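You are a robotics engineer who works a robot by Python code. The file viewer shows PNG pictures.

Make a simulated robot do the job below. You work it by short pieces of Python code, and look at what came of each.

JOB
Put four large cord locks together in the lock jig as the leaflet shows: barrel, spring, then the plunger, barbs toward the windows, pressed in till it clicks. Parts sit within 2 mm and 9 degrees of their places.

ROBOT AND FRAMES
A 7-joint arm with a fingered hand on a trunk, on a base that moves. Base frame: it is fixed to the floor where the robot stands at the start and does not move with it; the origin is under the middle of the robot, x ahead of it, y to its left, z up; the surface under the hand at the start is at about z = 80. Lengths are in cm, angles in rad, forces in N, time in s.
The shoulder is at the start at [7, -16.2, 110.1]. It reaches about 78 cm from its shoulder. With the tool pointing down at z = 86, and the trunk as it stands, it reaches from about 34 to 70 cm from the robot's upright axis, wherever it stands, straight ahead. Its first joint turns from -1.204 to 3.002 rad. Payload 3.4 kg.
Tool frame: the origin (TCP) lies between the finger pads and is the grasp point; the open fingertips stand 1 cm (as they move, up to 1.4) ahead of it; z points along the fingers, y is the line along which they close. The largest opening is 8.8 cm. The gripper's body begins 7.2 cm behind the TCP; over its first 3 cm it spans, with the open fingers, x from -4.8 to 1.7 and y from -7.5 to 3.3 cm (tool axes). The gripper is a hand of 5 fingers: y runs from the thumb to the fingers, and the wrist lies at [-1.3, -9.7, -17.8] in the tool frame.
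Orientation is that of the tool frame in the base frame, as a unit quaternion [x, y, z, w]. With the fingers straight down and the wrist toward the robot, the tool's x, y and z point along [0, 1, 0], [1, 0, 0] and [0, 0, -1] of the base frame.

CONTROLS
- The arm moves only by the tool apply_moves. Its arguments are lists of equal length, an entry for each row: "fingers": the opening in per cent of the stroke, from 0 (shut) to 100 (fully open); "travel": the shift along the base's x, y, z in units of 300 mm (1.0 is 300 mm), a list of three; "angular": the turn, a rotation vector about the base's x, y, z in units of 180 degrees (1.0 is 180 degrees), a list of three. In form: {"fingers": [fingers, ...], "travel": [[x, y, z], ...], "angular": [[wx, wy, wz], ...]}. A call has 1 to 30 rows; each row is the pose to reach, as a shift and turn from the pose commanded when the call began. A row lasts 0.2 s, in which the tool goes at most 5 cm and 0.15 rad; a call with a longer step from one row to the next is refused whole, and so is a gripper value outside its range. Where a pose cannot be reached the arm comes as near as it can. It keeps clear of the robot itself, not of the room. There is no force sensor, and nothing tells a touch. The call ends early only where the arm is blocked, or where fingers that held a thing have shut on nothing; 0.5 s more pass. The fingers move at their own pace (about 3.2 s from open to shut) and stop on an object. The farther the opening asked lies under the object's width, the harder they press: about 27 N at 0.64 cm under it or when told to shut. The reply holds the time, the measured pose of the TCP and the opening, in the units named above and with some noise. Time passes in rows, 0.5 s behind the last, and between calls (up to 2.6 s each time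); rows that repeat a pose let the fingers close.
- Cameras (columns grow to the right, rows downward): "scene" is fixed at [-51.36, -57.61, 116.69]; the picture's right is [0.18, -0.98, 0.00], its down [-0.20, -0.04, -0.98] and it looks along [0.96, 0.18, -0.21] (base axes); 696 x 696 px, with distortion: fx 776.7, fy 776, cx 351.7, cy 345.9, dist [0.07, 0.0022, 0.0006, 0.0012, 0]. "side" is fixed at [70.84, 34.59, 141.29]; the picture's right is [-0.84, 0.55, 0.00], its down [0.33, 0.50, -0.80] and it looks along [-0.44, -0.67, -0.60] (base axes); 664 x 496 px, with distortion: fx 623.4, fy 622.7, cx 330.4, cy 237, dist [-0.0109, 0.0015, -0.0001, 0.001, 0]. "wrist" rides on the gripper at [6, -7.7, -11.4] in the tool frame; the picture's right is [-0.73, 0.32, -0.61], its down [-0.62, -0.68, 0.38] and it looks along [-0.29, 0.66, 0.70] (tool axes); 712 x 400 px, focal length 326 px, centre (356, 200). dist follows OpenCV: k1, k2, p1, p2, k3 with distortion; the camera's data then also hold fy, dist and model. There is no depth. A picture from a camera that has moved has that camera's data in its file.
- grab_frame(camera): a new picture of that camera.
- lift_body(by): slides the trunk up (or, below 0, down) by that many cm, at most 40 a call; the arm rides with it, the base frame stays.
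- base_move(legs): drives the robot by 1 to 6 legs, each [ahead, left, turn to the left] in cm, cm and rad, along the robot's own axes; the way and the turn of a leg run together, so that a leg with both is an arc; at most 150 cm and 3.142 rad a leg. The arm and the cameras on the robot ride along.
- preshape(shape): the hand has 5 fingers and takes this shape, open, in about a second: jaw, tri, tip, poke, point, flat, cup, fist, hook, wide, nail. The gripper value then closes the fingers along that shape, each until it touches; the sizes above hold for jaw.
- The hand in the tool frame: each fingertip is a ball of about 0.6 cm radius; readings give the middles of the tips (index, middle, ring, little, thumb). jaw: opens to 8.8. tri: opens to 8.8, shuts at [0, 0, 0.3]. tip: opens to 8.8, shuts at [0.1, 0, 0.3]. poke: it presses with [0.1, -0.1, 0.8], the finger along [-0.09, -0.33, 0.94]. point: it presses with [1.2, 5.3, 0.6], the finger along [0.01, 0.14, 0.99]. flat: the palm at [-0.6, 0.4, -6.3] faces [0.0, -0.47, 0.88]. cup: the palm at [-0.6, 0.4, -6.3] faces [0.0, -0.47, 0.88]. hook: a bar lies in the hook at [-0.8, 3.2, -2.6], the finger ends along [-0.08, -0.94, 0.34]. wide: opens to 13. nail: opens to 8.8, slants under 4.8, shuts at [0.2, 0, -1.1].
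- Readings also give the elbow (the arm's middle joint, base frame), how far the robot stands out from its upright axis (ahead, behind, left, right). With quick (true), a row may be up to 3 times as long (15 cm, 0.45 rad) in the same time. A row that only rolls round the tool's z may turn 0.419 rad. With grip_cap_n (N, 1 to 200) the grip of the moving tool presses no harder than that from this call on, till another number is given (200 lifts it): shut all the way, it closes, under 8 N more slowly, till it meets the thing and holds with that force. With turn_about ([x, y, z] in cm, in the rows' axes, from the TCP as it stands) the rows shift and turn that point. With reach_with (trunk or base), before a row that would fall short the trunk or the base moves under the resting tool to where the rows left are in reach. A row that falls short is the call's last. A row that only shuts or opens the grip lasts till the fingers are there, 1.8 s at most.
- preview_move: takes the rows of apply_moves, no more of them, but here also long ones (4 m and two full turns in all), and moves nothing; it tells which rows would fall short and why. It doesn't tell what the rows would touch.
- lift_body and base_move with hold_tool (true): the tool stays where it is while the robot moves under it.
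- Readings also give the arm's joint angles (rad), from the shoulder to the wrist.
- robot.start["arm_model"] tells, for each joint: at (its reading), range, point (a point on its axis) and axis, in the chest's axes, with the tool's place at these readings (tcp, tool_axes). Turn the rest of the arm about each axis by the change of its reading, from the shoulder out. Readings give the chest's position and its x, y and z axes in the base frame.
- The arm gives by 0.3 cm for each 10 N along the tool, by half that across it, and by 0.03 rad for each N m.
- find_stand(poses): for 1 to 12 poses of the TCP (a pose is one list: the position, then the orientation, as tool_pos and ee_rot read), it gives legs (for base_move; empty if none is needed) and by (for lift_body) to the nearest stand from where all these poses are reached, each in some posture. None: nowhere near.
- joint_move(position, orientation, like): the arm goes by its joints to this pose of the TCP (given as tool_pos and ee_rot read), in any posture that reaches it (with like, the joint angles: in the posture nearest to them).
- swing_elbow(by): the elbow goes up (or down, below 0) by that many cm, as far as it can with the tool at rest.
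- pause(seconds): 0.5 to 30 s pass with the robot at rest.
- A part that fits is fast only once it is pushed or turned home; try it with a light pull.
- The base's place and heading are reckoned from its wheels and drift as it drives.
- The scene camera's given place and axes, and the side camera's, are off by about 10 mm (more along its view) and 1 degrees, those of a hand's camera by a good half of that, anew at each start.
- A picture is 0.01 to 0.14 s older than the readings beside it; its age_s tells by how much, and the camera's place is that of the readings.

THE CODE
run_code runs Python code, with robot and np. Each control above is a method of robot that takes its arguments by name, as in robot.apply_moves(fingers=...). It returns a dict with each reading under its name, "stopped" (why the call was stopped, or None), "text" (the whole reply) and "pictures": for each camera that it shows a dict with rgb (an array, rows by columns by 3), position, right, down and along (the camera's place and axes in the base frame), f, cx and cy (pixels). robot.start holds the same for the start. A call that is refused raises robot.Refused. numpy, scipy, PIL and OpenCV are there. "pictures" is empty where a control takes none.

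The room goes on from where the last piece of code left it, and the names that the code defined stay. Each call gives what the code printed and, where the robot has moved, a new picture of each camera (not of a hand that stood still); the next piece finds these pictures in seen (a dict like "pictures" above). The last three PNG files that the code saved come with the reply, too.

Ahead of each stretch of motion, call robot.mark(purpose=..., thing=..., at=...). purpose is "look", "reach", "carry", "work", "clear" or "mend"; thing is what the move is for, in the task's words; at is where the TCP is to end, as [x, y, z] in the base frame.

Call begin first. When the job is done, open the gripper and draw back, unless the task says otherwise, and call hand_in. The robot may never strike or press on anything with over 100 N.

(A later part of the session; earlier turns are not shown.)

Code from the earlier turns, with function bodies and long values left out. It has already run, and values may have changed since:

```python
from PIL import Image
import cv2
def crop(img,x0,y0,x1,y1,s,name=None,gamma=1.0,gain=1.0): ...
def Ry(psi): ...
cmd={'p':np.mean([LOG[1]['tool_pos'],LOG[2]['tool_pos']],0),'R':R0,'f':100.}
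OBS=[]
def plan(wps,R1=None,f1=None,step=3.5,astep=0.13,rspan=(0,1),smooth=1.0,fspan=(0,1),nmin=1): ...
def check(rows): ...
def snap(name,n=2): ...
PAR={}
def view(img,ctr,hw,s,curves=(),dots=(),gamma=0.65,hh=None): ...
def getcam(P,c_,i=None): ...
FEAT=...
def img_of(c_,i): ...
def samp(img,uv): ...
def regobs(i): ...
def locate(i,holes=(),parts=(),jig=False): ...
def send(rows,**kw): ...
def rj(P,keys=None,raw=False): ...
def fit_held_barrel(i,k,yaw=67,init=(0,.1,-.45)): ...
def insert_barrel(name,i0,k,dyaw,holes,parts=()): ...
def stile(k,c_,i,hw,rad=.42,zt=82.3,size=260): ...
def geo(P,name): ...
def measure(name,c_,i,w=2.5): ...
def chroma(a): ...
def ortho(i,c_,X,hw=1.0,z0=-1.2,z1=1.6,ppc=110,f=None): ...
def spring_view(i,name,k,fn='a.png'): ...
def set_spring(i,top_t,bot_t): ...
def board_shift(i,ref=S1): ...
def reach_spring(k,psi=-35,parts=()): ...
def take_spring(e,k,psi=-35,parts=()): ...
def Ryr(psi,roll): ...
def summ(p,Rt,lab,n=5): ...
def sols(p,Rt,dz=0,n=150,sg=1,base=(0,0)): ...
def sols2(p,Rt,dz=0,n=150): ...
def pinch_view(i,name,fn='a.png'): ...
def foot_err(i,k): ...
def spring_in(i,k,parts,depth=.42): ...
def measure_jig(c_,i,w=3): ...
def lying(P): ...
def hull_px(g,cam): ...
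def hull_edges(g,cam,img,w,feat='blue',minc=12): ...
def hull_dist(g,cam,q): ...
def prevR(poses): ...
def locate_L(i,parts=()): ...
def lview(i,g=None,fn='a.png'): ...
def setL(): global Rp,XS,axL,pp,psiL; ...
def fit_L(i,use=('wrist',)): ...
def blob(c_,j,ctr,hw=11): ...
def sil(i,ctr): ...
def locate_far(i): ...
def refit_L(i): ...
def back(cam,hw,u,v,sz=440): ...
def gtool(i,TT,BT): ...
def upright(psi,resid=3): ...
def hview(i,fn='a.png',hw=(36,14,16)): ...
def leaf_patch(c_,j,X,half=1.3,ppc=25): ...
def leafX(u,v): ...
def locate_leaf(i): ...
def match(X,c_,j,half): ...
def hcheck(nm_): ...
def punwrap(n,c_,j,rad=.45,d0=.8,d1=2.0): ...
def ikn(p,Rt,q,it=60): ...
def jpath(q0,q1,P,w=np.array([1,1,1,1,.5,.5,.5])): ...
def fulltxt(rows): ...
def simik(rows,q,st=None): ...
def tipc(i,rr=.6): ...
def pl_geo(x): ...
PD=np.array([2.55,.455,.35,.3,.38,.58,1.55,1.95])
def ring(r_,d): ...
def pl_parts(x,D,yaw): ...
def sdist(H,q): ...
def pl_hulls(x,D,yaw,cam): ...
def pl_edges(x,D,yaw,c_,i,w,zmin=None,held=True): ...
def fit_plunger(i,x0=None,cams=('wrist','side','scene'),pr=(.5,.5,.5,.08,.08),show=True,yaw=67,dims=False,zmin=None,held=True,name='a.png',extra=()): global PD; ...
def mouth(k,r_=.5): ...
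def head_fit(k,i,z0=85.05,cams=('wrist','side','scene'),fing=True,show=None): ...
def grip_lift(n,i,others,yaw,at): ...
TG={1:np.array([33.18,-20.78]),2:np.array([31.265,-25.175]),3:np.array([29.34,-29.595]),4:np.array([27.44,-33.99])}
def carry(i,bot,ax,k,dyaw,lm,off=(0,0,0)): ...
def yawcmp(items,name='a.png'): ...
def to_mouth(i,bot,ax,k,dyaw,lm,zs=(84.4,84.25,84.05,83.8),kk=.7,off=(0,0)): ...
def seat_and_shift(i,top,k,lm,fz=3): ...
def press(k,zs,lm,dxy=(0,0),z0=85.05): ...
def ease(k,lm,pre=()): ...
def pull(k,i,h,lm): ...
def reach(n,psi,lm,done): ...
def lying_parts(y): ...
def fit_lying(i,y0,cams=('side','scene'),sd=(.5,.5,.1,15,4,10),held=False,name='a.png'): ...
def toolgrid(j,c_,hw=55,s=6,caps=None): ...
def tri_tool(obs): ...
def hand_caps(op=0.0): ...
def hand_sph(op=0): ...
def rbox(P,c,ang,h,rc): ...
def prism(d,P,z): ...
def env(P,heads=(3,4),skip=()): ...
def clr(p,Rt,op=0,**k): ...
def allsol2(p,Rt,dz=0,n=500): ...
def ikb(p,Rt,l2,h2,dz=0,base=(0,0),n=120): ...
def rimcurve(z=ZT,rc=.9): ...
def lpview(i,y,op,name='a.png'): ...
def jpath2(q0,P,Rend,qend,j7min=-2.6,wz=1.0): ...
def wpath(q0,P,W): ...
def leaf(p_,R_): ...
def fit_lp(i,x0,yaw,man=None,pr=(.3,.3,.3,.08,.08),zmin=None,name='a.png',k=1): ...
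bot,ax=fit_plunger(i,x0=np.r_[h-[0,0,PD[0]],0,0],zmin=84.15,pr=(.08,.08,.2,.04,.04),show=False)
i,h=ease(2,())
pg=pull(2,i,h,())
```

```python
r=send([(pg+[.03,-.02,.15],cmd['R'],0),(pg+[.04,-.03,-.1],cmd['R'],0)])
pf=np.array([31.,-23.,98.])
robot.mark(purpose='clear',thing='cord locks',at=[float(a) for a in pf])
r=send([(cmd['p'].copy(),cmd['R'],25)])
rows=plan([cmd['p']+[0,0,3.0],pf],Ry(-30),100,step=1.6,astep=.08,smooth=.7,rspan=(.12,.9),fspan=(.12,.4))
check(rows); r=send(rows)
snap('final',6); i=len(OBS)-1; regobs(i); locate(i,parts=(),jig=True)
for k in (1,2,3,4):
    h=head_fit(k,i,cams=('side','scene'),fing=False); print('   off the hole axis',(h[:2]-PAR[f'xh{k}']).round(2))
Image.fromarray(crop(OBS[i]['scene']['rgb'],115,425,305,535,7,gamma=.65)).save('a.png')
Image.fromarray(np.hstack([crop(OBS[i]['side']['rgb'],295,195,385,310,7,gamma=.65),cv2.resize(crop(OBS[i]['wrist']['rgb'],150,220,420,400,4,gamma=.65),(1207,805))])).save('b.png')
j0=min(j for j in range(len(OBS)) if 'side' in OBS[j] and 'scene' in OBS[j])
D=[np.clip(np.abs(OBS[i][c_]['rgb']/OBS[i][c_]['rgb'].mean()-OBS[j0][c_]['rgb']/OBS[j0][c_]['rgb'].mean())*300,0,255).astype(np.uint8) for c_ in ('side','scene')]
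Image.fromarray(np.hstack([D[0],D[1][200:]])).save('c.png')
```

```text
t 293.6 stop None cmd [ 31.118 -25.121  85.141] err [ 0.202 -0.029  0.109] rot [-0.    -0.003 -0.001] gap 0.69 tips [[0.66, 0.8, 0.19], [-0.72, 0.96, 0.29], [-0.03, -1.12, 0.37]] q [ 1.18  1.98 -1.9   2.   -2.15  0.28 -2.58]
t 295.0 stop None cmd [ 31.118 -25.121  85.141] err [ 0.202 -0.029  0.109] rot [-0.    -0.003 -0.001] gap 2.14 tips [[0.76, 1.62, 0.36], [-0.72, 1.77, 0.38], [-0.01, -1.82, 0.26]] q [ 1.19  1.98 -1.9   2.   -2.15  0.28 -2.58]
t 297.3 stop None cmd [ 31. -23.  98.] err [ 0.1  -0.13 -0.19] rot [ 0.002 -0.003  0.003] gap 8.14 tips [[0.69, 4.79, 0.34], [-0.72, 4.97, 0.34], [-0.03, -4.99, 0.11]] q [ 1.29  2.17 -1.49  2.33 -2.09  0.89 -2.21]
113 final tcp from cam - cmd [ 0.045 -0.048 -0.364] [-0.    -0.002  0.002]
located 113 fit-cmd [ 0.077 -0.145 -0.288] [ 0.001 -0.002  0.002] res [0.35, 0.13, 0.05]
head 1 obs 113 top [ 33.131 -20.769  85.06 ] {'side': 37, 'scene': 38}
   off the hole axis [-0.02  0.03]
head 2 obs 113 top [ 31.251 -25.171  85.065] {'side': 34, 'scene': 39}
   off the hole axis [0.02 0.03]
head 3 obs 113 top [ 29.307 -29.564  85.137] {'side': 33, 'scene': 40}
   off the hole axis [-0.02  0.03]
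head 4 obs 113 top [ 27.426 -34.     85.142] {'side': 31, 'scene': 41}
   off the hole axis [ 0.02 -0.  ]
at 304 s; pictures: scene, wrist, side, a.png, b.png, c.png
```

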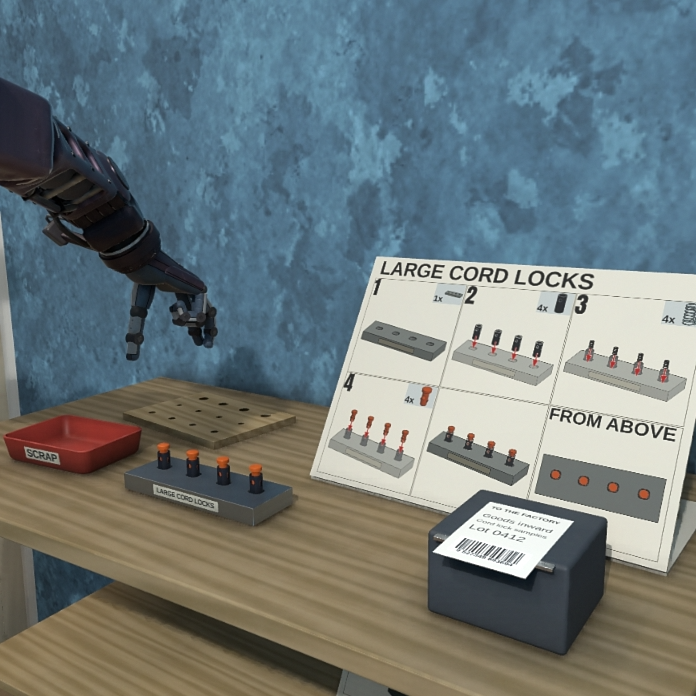

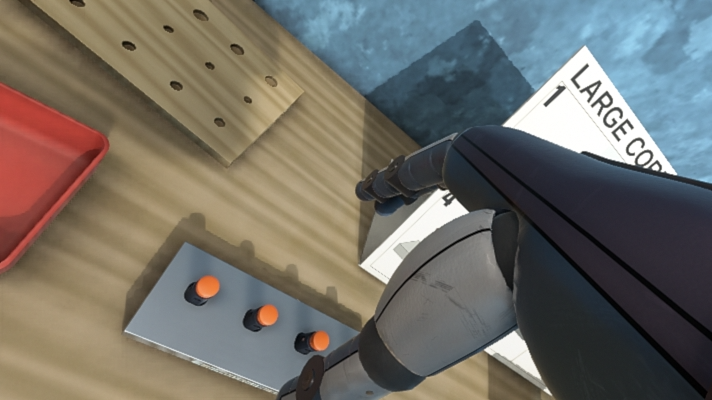

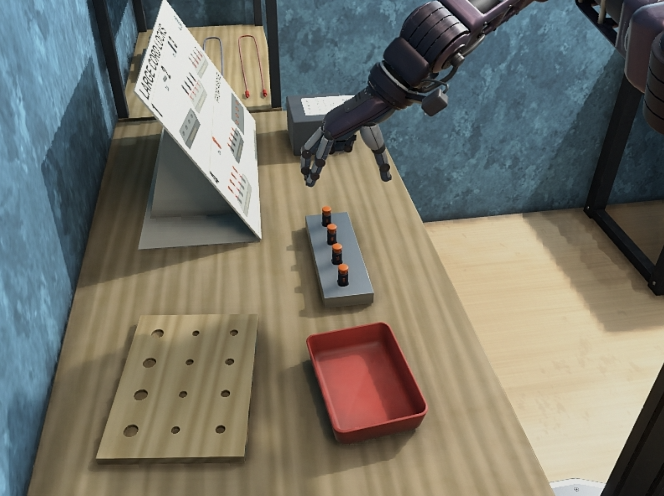

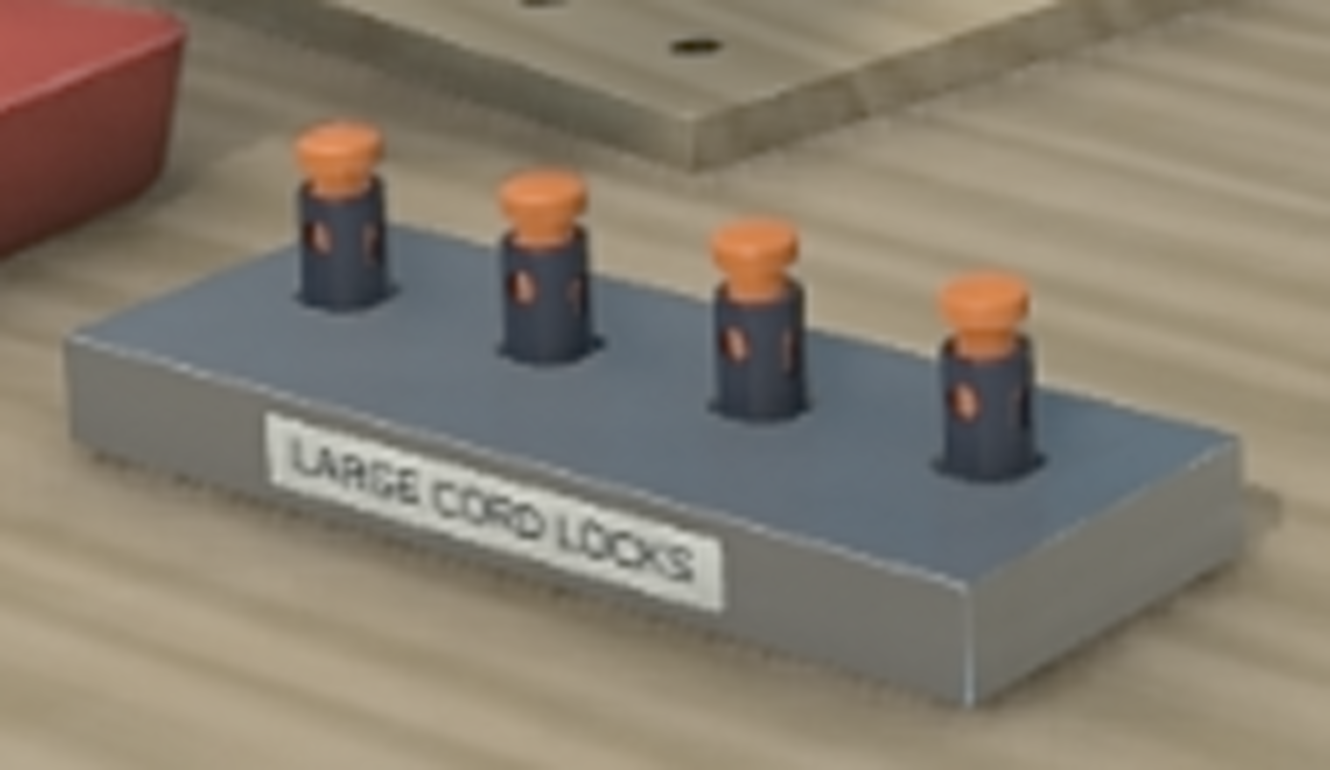

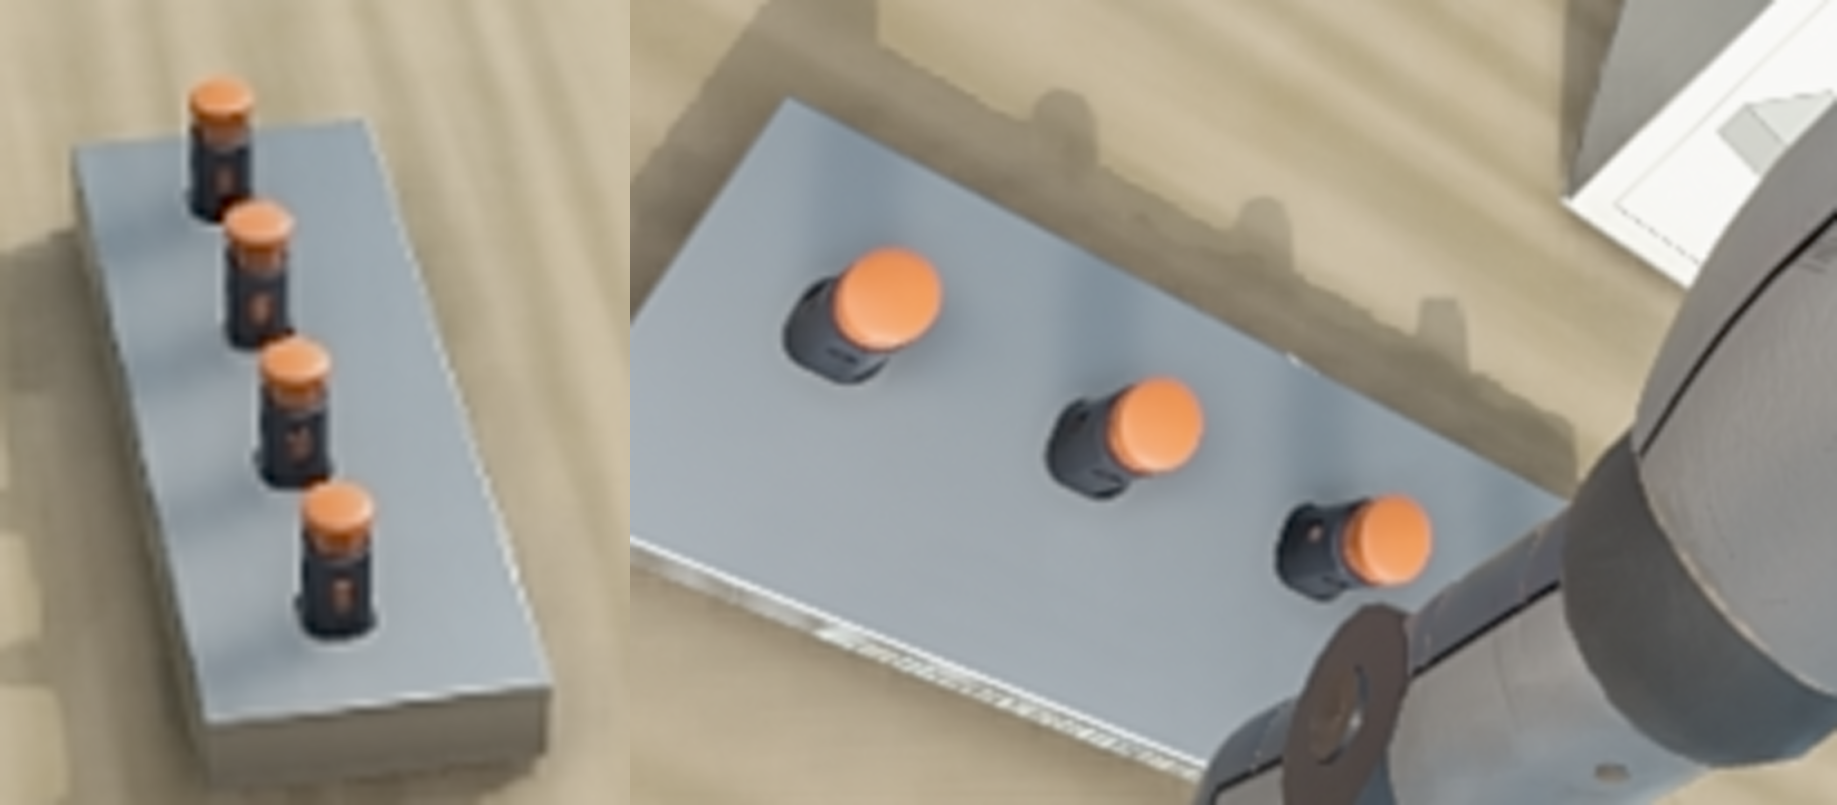

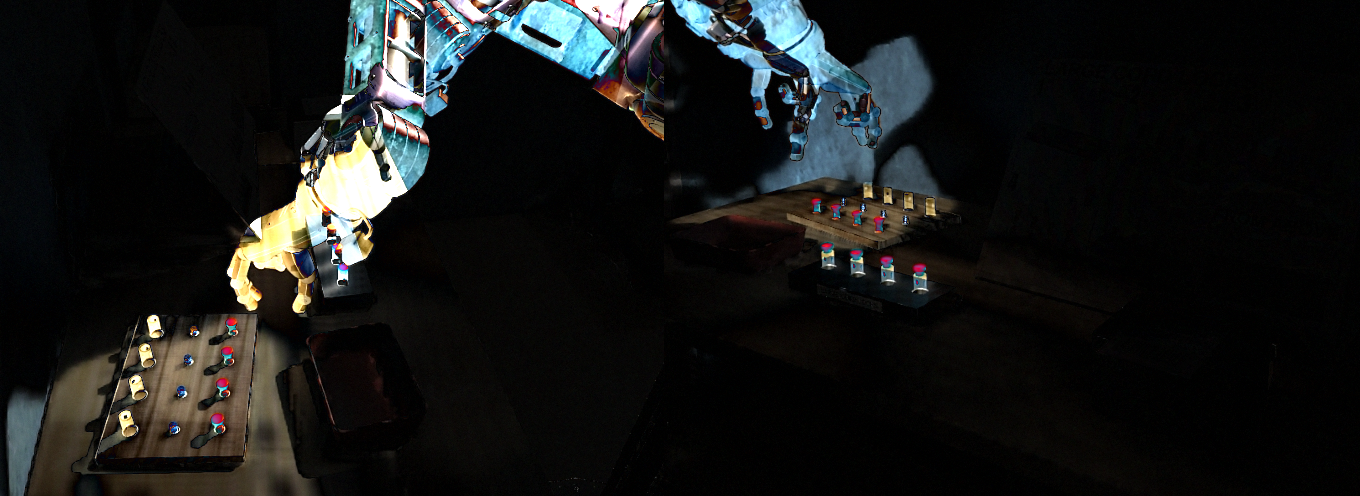

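```python
for k,js in ((1,(99,111,109)),(2,(111,)),(3,(79,99,98,111,109)),(4,(69,99,98,91,93))):
    for j in js:
        try: head_fit(k,j,cams=('wrist',),fing=True)
        except Exception as e: print(k,j,'-')
for j in (66,69,72): head_fit(4,j,85.55 if j==66 else 85.1,cams=('scene',))
head_fit(3,79,cams=('scene','side')); head_fit(1,99,cams=('scene','side'))
T=[]
for k,j in ((1,99),(1,100),(3,79),(3,80),(4,70),(4,71),(3,99),(4,99),(4,93),(3,111)):
    cam=getcam(PAR,'wrist',j); a=view(img_of('wrist',j),cam.proj(np.r_[TG[k],83.9]),24,7,gamma=.5); cv2.putText(a,f'lock {k} obs {j}',(4,14),0,.5,(255,255,0)); T.append(a)
Image.fromarray(np.vstack([np.hstack(T[:5]),np.hstack(T[5:])])).save('a.png')
T=[]
for c_ in ('scene','side'):
    cam=getcam(PAR,c_,113); row=[]
    for k in (1,2,3,4):
        c=np.r_[TG[k],84.1]; v=np.cross([0,0,1.],cam.pos-c); v/=np.linalg.norm(v); Xg,Zg=np.meshgrid(np.arange(-1.3,1.3,.008),np.arange(1.7,-2.0,-.008))
        a=np.clip(255*(samp(img_of(c_,113),cam.proj(c+Xg[...,None]*v+Zg[...,None]*[0,0,1])).clip(0,255)/255)**.6,0,255).astype(np.uint8); a[::62,:12]=255; row.append(a)
    T.append(np.hstack(row))
Image.fromarray(np.vstack(T)).save('b.png')
```

```text
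head 1 obs 99 top [ 33.127 -20.665  85.157] {'wrist': 113}
head 1 obs 111 top [ 32.951 -20.744  85.248] {'wrist': 141}
head 1 obs 109 top [ 32.939 -20.748  85.315] {'wrist': 132}
head 2 obs 111 top [ 31.189 -25.136  85.103] {'wrist': 107}
head 3 obs 79 top [ 29.264 -29.43   85.232] {'wrist': 104}
head 3 obs 99 top [ 29.32  -29.387  85.204] {'wrist': 104}
head 3 obs 98 top [ 29.314 -29.464  85.027] {'wrist': 101}
head 3 obs 111 top [ 29.07  -28.876  85.77 ] {'wrist': 65}
head 3 obs 109 top [ 29.263 -29.492  85.207] {'wrist': 122}
head 4 obs 69 top [ 27.396 -33.792  85.272] {'wrist': 106}
head 4 obs 99 top [ 27.442 -33.987  85.094] {'wrist': 66}
head 4 obs 98 top [ 27.427 -33.992  84.953] {'wrist': 60}
head 4 obs 91 top [ 27.5   -34.034  85.127] {'wrist': 99}
head 4 obs 93 top [ 27.437 -33.997  85.072] {'wrist': 101}
head 4 obs 66 top [ 27.431 -33.934  85.587] {'scene': 31}
head 4 obs 69 top [ 27.444 -33.999  85.078] {'scene': 42}
head 4 obs 72 top [ 27.441 -33.996  85.129] {'scene': 42}
head 3 obs 79 top [ 29.302 -29.595  85.144] {'scene': 13, 'side': 28}
head 1 obs 99 top [ 33.171 -20.798  85.06 ] {'scene': 13, 'side': 37}
at 304 s; pictures: a.png, b.png
```

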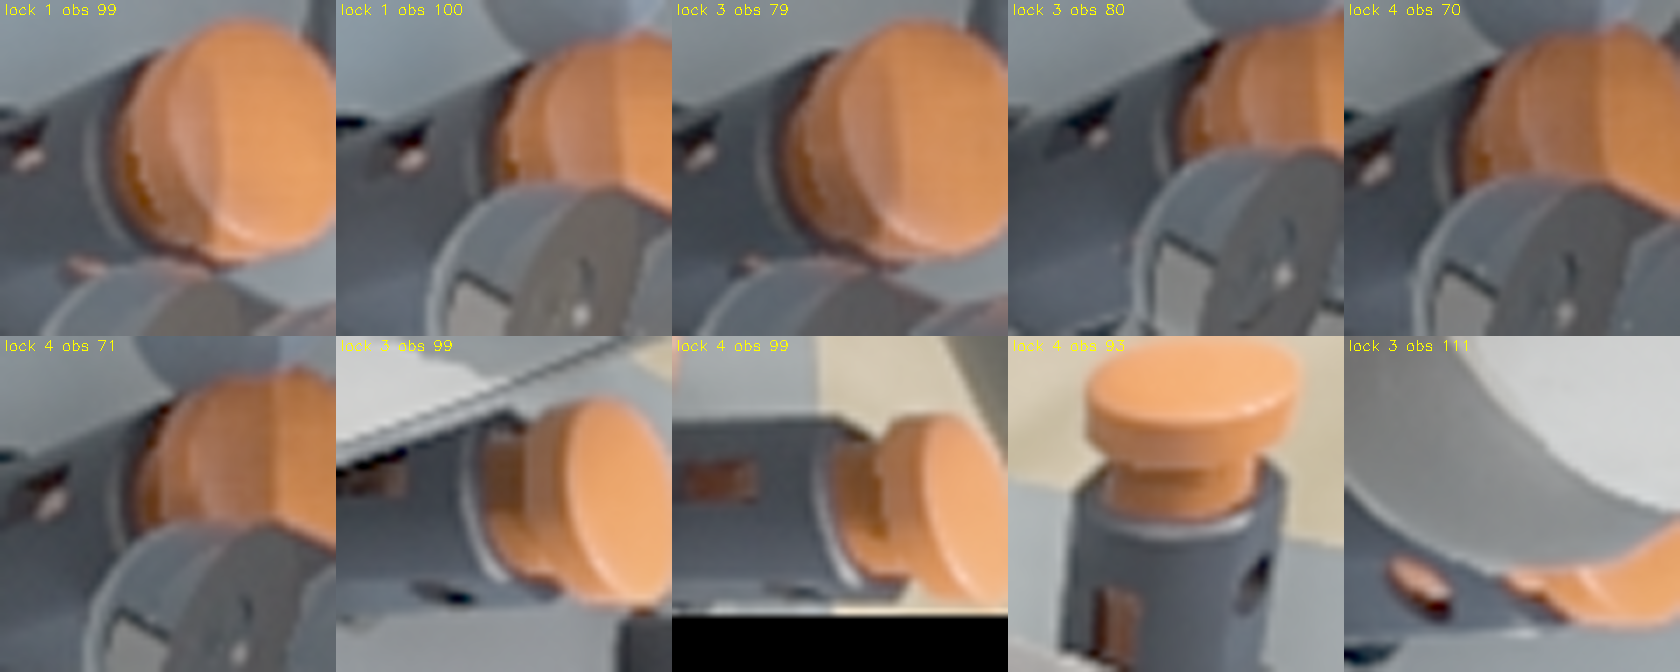

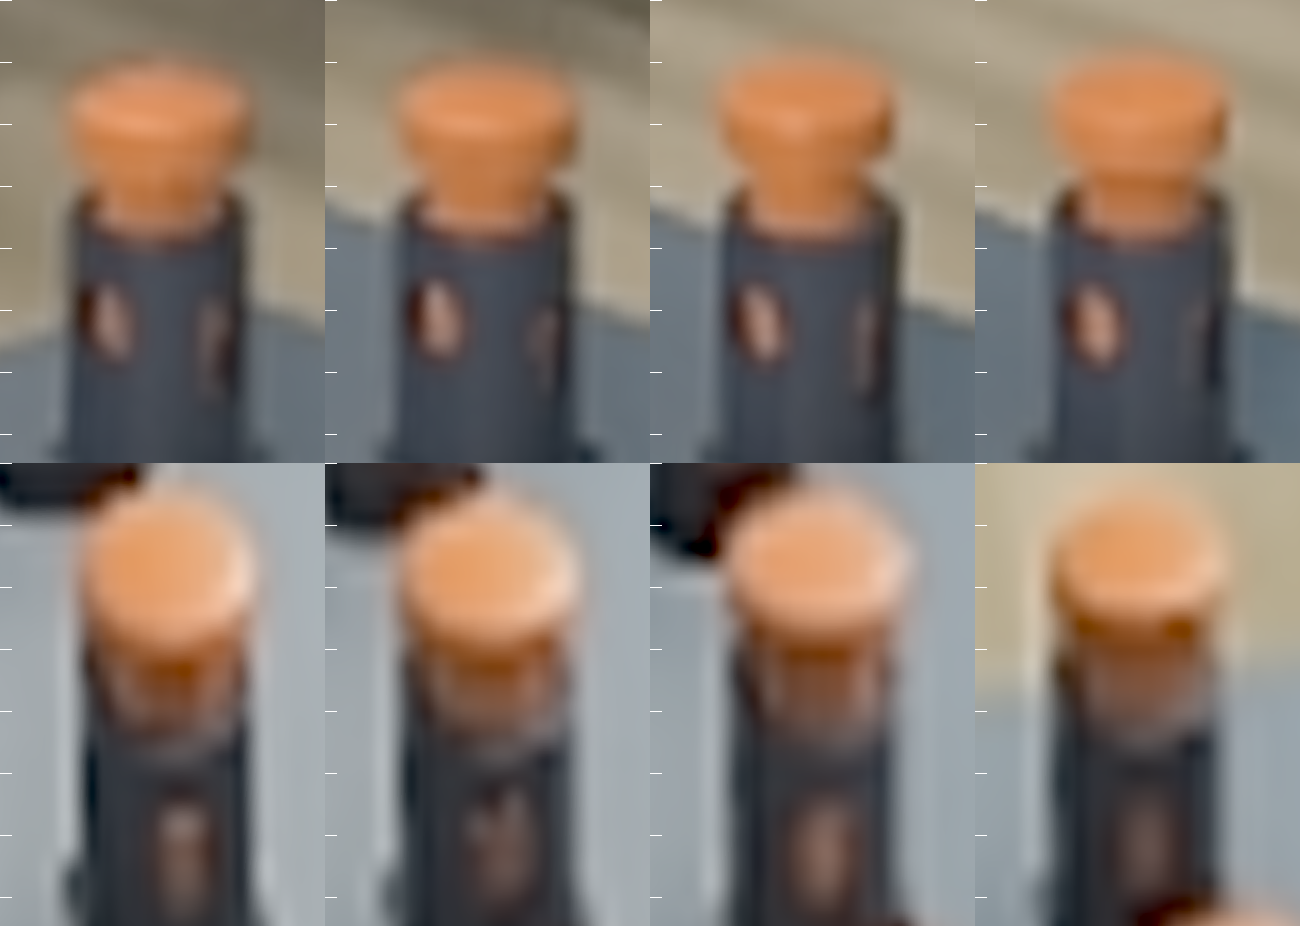

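```python
def rect(k,j,c_='scene',dz=0):
    cam=getcam(PAR,c_,j); c=np.r_[TG[k],84.1+dz]; v=np.cross([0,0,1.],cam.pos-c); v/=np.linalg.norm(v); Xg,Zg=np.meshgrid(np.arange(-1.1,1.1,.01),np.arange(1.9,-1.6,-.01))
    return samp(img_of(c_,j),cam.proj(c+Xg[...,None]*v+Zg[...,None]*[0,0,1])),Xg[0],Zg[:,0]
def levels(k,j,dz=0):
    a,X_,Z_=rect(k,j,dz=dz); f=FEAT['orange2'](a); lum=a.mean(2)
    band=(Z_<-.25)&(Z_>-.45); dk=np.clip(np.median(lum[band][:,[0,1,2,-3,-2,-1]])*.75-lum[band].mean(0),0,None)>0; xc=X_[dk].mean()
    m=np.abs(X_-xc)<.2; pr=a[:,m,0].mean(1); s=(Z_<.15)&(Z_>-.5); z=Z_[s];p_=pr[s]; h=(p_.max()+p_.min())/2; rimz=z[np.where((p_[:-1]>=h)&(p_[1:]<h))[0][-1]]
    pf_=f[:,m].mean(1); s=(Z_>.75); z=Z_[s]; p_=pf_[s]; h=(p_.max()+np.median(p_[:25]))/2; topz=z[np.where((p_[:-1]<h)&(p_[1:]>=h))[0][-1]]
    return round(rimz+dz,2),round(topz+dz,2),round(topz-rimz,2)
sets={4:[(67,0),(69,0),(70,0),(71,.33),(72,0),(113,0)],3:[(78,0),(79,0),(80,.45),(81,0),(94,0),(113,0)],1:[(98,0),(99,0),(100,.37),(101,0),(106,0),(113,0)],2:[(110,0),(111,0),(112,.45),(113,0),(113,0),(113,0)]}
T=[]
for k,L in sets.items():
    row=[]
    for j,dz in L:
        try: print(k,j,levels(k,j,dz))
        except Exception as e: print(k,j,'-')
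        a=np.clip(255*(rect(k,j,dz=dz)[0].clip(0,255)/255)**.6,0,255).astype(np.uint8)[30:320].copy(); a[[60,110,160]]=a[[60,110,160]]//2+100; cv2.putText(a,f'{k}:{j}',(4,14),0,.5,(255,255,0)); row.append(a)
    T.append(np.hstack(row))
Image.fromarray(np.vstack(T)).save('a.png')
```

```text
4 67 (np.float64(-0.2), np.float64(0.95), np.float64(1.15))
4 69 (np.float64(-0.19), np.float64(1.19), np.float64(1.38))
4 70 (np.float64(-0.16), np.float64(1.21), np.float64(1.37))
4 71 (np.float64(0.15), np.float64(1.56), np.float64(1.41))
4 72 (np.float64(-0.2), np.float64(1.25), np.float64(1.45))
4 113 (np.float64(-0.19), np.float64(1.25), np.float64(1.44))
3 78 (np.float64(-0.19), np.float64(0.9), np.float64(1.09))
3 79 (np.float64(-0.18), np.float64(1.24), np.float64(1.42))
3 80 (np.float64(0.31), np.float64(1.73), np.float64(1.42))
3 81 (np.float64(-0.18), np.float64(1.24), np.float64(1.42))
3 94 (np.float64(-0.18), np.float64(1.24), np.float64(1.42))
3 113 (np.float64(-0.18), np.float64(1.24), np.float64(1.42))
1 98 (np.float64(-0.15), np.float64(1.08), np.float64(1.23))
1 99 (np.float64(-0.15), np.float64(1.14), np.float64(1.29))
1 100 (np.float64(0.32), np.float64(1.63), np.float64(1.31))
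1 101 (np.float64(-0.16), np.float64(1.15), np.float64(1.31))
1 106 (np.float64(-0.16), np.float64(1.12), np.float64(1.28))
1 113 (np.float64(-0.16), np.float64(1.15), np.float64(1.31))
2 110 (np.float64(-0.2), np.float64(0.84), np.float64(1.04))
2 111 (np.float64(-0.26), np.float64(1.18), np.float64(1.44))
2 112 (np.float64(0.41), np.float64(1.72), np.float64(1.31))
2 113 (np.float64(-0.16), np.float64(1.17), np.float64(1.33))
2 113 (np.float64(-0.16), np.float64(1.17), np.float64(1.33))
2 113 (np.float64(-0.16), np.float64(1.17), np.float64(1.33))
at 304 s; pictures: a.png
```

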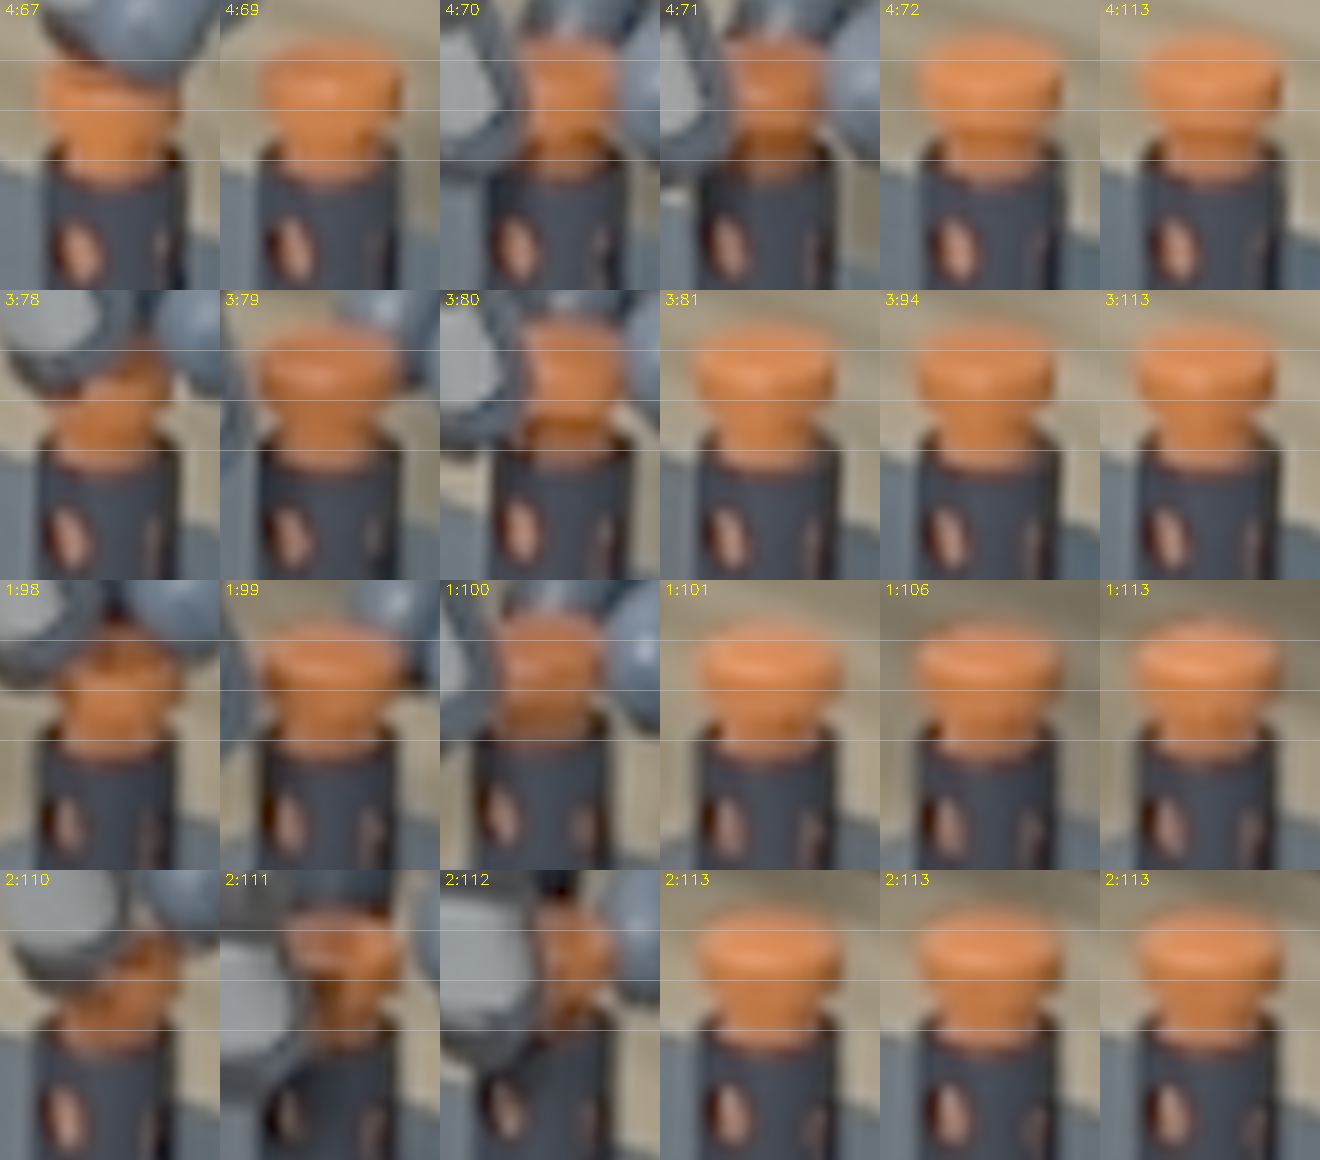

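```python
from PIL import Image
import cv2
pics={}
for c in ('side','scene','wrist'):
    r=robot.grab_frame(camera=c)
    pics[c]=r['pictures'][c]
print(r['text'][:1200])
Image.fromarray(pics['side']['rgb']).resize((1328,992),Image.LANCZOS).save('fin_side.png')
Image.fromarray(pics['wrist']['rgb']).resize((1424,800),Image.LANCZOS).save('fin_wrist.png')
Image.fromarray(pics['scene']['rgb']).resize((1392,1392),Image.LANCZOS).save('fin_scene.png')
```

```text
taken
at 307 s; pictures: fin_side.png, fin_wrist.png, fin_scene.png
```

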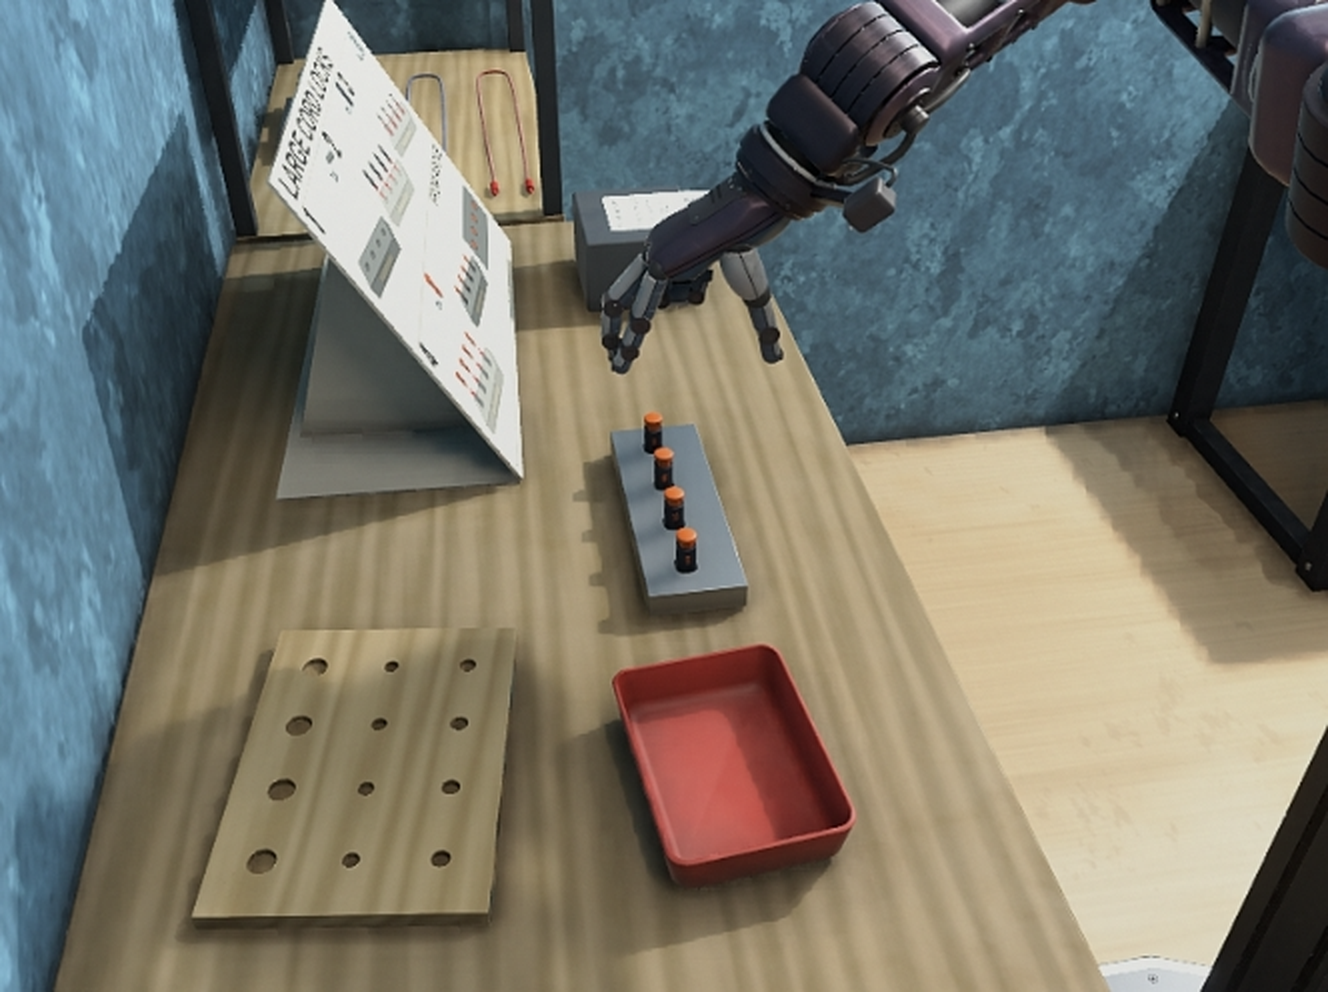

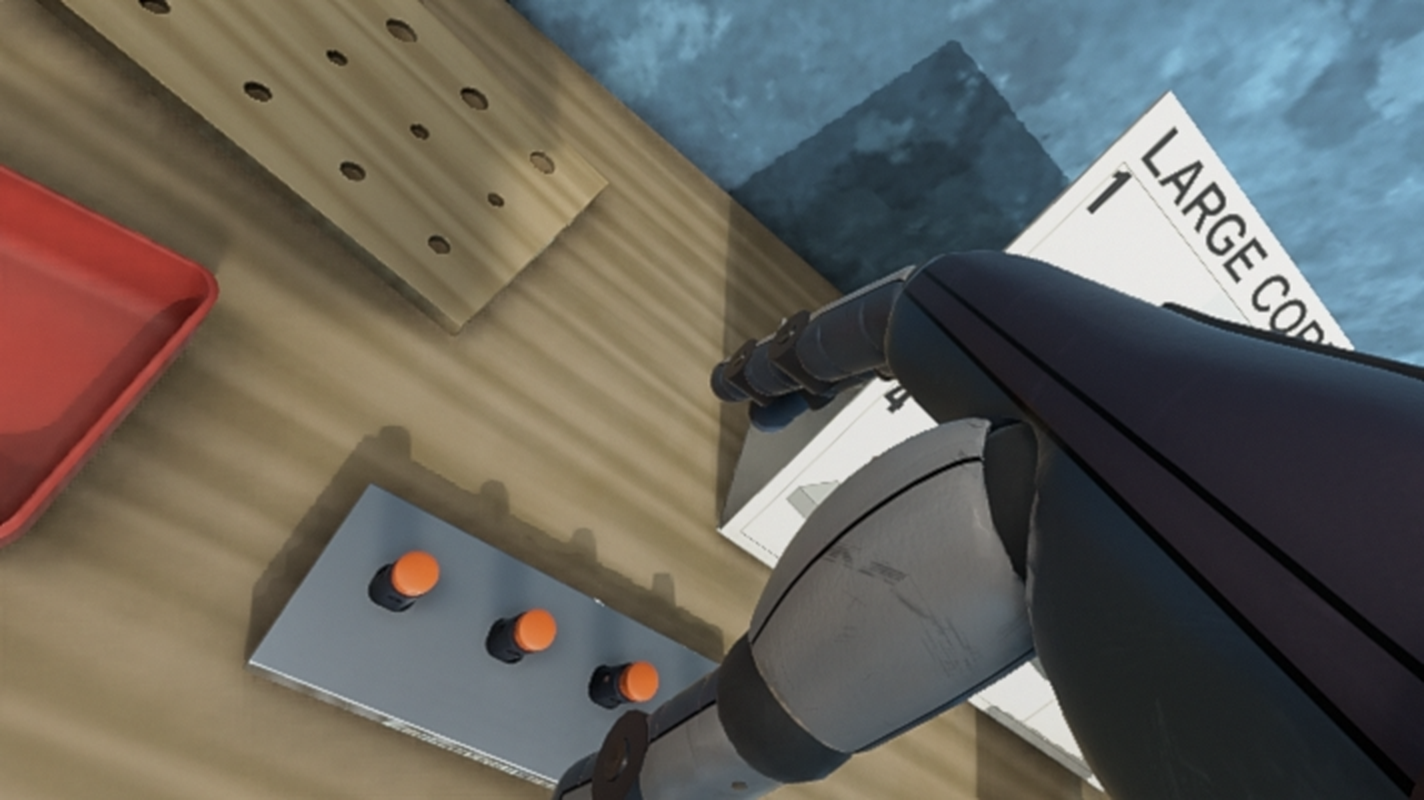

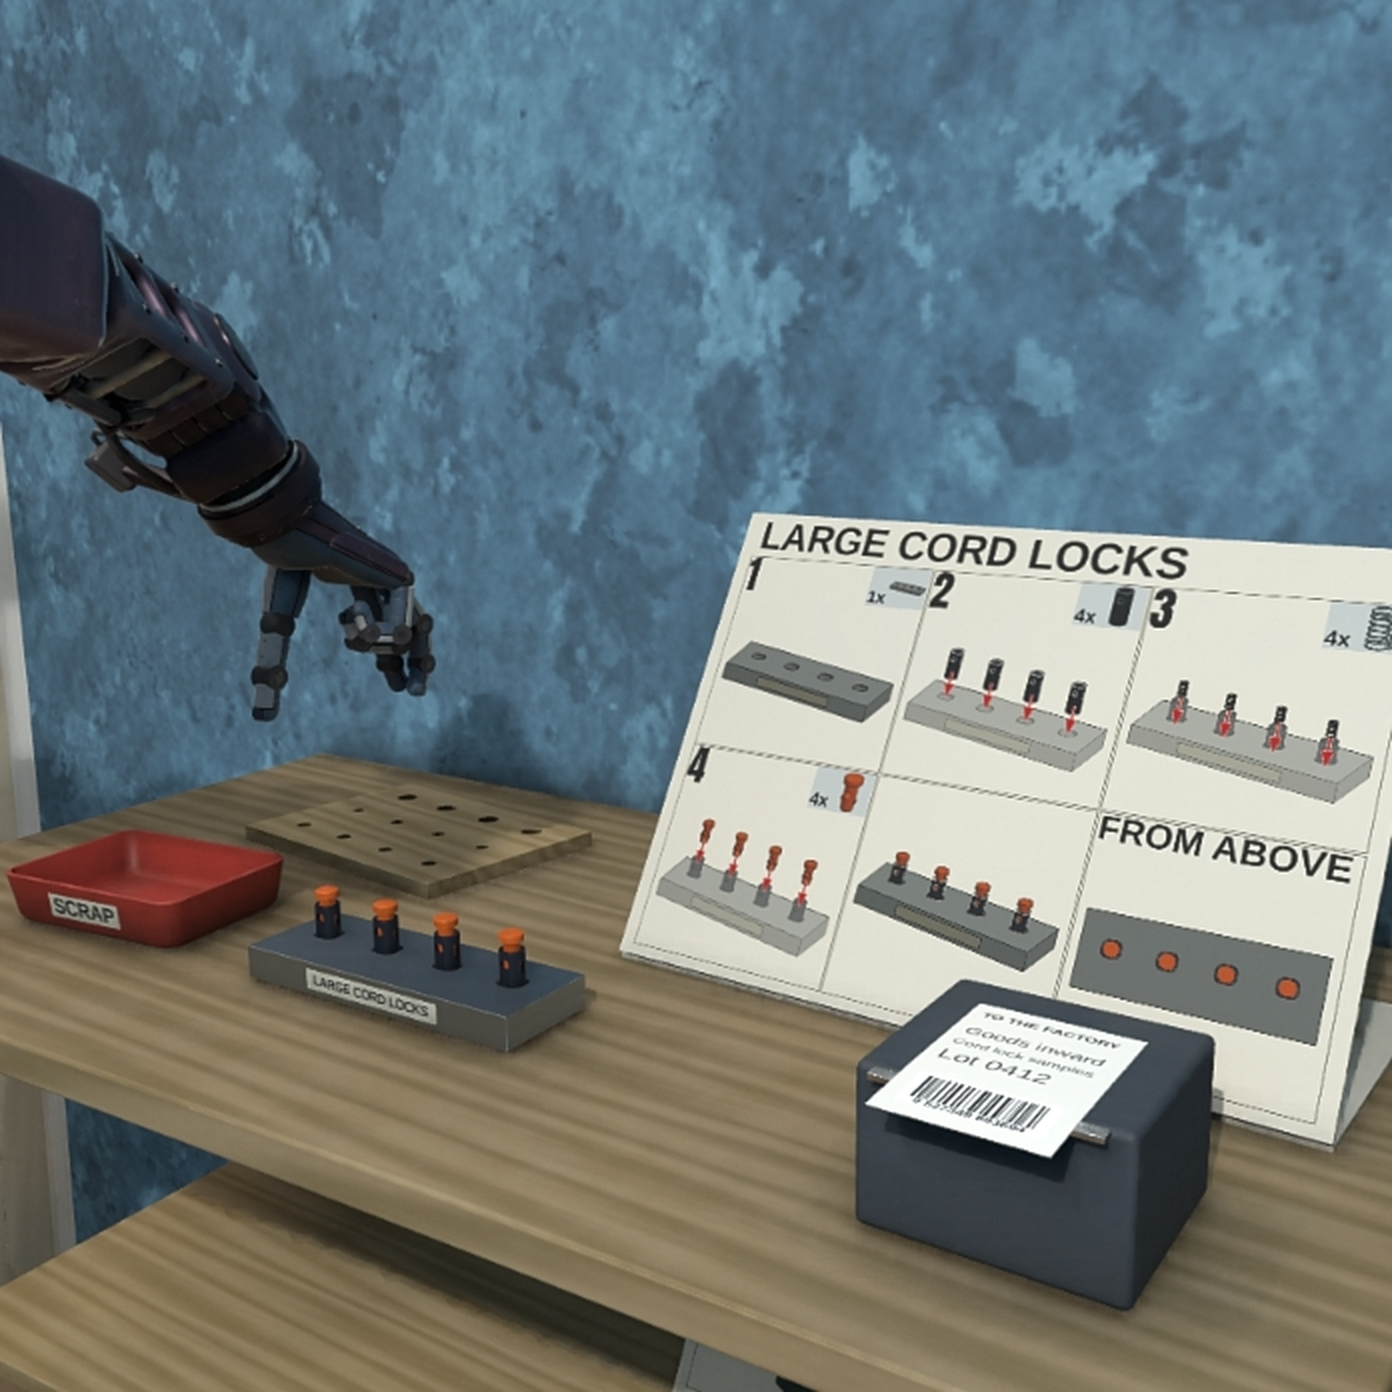

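```python
np.set_printoptions(precision=3,suppress=True,linewidth=200)
for i in range(55,114):
    o=OBS[i]
    r=o['r']
    try:
        print(i,o['name'],'cmd',np.array(o['cmd']['p']),'f',o['cmd']['f'],'meas',np.array(r['tool_pos']), 't',r.get('time'))
    except Exception as e:
        print(i,o['name'],e,list(r.keys()))
```

```text
55 L in2 cmd [ 29.706 -30.241  83.917] f 0.0 meas [ 29.81 -29.92  84.24] t None
56 L released cmd [ 29.706 -30.241  83.917] f 19.0 meas [ 29.78 -29.87  84.07] t None
57 up cmd [ 29.706 -30.241  91.917] f 19.0 meas [ 29.9  -30.01  91.87] t None
58 pre P2 cmd [ 41.  -22.5  95. ] f 100 meas [ 40.93 -22.45  94.98] t None
59 P2 around cmd [ 55.233 -12.599  83.23 ] f 29.0 meas [ 55.46 -12.6   83.25] t None
60 P2 grip cmd [ 55.147 -12.549  83.31 ] f 0.0 meas [ 55.29 -12.75  83.33] t None
61 P2 lifted cmd [ 55.147 -12.549  85.91 ] f 0.0 meas [ 55.22 -12.71  86.06] t None
62 P2 over BJ4 cmd [ 27.327 -33.97   87.167] f 0.0 meas [ 27.29 -34.19  87.1 ] t None
63 P2 in mouth cmd [ 27.296 -33.765  86.587] f 0.0 meas [ 27.33 -33.82  86.68] t None
64 P2 press1 cmd [ 27.246 -33.895  85.487] f 0.0 meas [ 27.25 -33.92  85.74] t None
65 P2 press2 cmd [ 27.246 -33.895  84.587] f 0.0 meas [ 27.29 -33.89  84.75] t None
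66 P2 shut above cmd [ 27.43 -33.95  86.85] f 0.0 meas [ 27.51 -34.    86.95] t None
67 P2 press3 cmd [ 27.36 -33.91  85.4 ] f 0.0 meas [ 27.53 -33.75  86.03] t None
68 P2 press4 cmd [ 27.36 -33.91  85.1 ] f 0.0 meas [ 27.44 -33.73  85.85] t None
69 P2 after cmd [ 27.36 -33.91  86.65] f 24.0 meas [ 27.4  -34.05  86.53] t None
70 P2 regrip cmd [ 27.333 -33.893  85.12 ] f 0.0 meas [ 27.39 -33.95  85.11] t None
71 P2 pull cmd [ 27.333 -33.893  85.57 ] f 0.0 meas [ 27.37 -33.84  85.56] t None
72 P3 around cmd [ 52.512 -16.845  83.31 ] f 28.0 meas [ 52.52 -16.88  83.21] t None
73 P3 lifted cmd [ 52.535 -16.803  86.078] f 0.0 meas [ 52.59 -16.88  86.  ] t None
74 over BJ3 cmd [ 29.27  -29.31   87.383] f 0.0 meas [ 29.33 -29.32  87.22] t None
75 in mouth cmd [ 29.23  -29.526  86.61 ] f 0.0 meas [ 29.22 -29.45  86.65] t None
76 barbs at rim cmd [ 29.206 -29.458  85.68 ] f 0.0 meas [ 29.18 -29.48  85.9 ] t None
77 above head cmd [ 29.204 -29.535  86.85 ] f 3.0 meas [ 29.32 -29.58  87.05] t None
78 pressed cmd [ 29.274 -29.445  85.25 ] f 3.0 meas [ 29.26 -29.39  85.76] t None
79 eased cmd [ 29.274 -29.445  85.12 ] f 21.0 meas [ 29.35 -29.37  85.06] t None
80 pull cmd [ 29.245 -29.467  85.743] f 0.0 meas [ 29.32 -29.41  85.79] t None
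81 P4 around cmd [ 49.92  -20.989  83.41 ] f 28.0 meas [ 49.88 -21.1   83.33] t None
82 P4 dropped cmd [ 49.93 -20.97  85.95] f 0 meas [ 49.93 -20.97  85.95] t None
83 P4 dropped b cmd [ 49.93 -20.97  85.95] f 0 meas [ 49.93 -20.97  85.95] t None
84 P4 dropped c cmd [ 49.93 -20.97  85.95] f 0 meas [ 49.93 -20.97  85.95] t None
85 LP hover cmd [ 46.307 -14.137  81.64 ] f 21.0 meas [ 46.08 -14.09  81.74] t None
86 LP down cmd [ 45.987 -13.878  79.681] f 21.0 meas [ 46.05 -13.77  79.79] t None
87 LP grip cmd [ 45.887 -13.812  79.651] f 0.0 meas [ 45.87 -13.83  79.69] t None
88 LP lifted cmd [ 46.687 -14.912  81.551] f 0.0 meas [ 46.58 -14.71  81.65] t None
89 LP over BJ1 cmd [ 34.007 -20.782  86.364] f 0.0 meas [ 34.07 -20.91  86.39] t None
90 LP mouth cmd [ 33.77  -20.561  85.138] f 0.0 meas [ 33.79 -20.83  85.23] t None
91 LP in cmd [ 33.77  -20.421  84.518] f 0.0 meas [ 33.66 -20.41  84.67] t None
92 LP in2 cmd [ 33.81  -20.531  84.138] f 0.0 meas [ 33.72 -20.57  84.22] t None
93 LP released cmd [ 33.81  -20.531  84.138] f 25.0 meas [ 33.76 -20.52  84.02] t None
94 above lock 1 cmd [ 33.2 -20.8  92. ] f 100 meas [ 33.3  -20.87  92.1 ] t None
95 above head cmd [ 33.13  -20.645  87.45 ] f 3.0 meas [ 33.23 -20.6   87.42] t None
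96 above head cmd [ 33.13  -20.645  87.45 ] f 3.0 meas [ 33.23 -20.6   87.43] t None
97 half pressed cmd [ 32.97  -20.645  86.15 ] f 3.0 meas [ 33.   -20.72  86.53] t None
98 pressed cmd [ 33.02  -20.625  85.2  ] f 3.0 meas [ 33.17 -20.7   85.78] t None
99 eased cmd [ 33.02  -20.625  85.12 ] f 21.0 meas [ 33.12 -20.67  85.11] t None
100 pull cmd [ 33.026 -20.598  85.675] f 0.0 meas [ 32.89 -20.6   85.57] t None
101 P1 hover cmd [57.814 -8.268 84.75 ] f 28.0 meas [57.93 -8.41 84.62] t None
102 P1 around cmd [57.814 -8.268 83.22 ] f 25.0 meas [58.06 -8.27 83.31] t None
103 P1 grip cmd [57.814 -8.268 83.19 ] f 0.0 meas [58.02 -8.28 83.33] t None
104 P1 lift0 cmd [57.814 -8.268 83.59 ] f 0.0 meas [57.82 -8.2  83.6 ] t None
105 P1 lift0b cmd [57.814 -8.268 83.59 ] f 0.0 meas [57.82 -8.2  83.6 ] t None
106 over BJ2 cmd [ 31.212 -25.292  87.189] f 0.0 meas [ 31.2  -25.25  87.21] t None
107 in mouth cmd [ 31.229 -25.288  86.212] f 0.0 meas [ 31.28 -25.21  86.47] t None
108 barbs at rim cmd [ 31.113 -25.252  85.642] f 0.0 meas [ 31.24 -25.25  85.68] t None
109 above head cmd [ 31.047 -25.123  86.85 ] f 3.0 meas [ 31.08 -25.04  86.89] t None
110 pressed cmd [ 31.047 -25.123  85.12 ] f 3.0 meas [ 31.23 -25.11  85.8 ] t None
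111 eased cmd [ 31.047 -25.123  85.12 ] f 21.0 meas [ 31.19 -25.17  85.08] t None
112 pull cmd [ 31.078 -25.091  85.691] f 0.0 meas [ 31.27 -25.16  85.77] t None
113 final cmd [ 31. -23.  98.] f 100.0 meas [ 31.1  -23.13  97.81] t None
at 307 s; pictures: none, as the robot has not moved
```

Request:
hand_in()

```text
Handed in.
```

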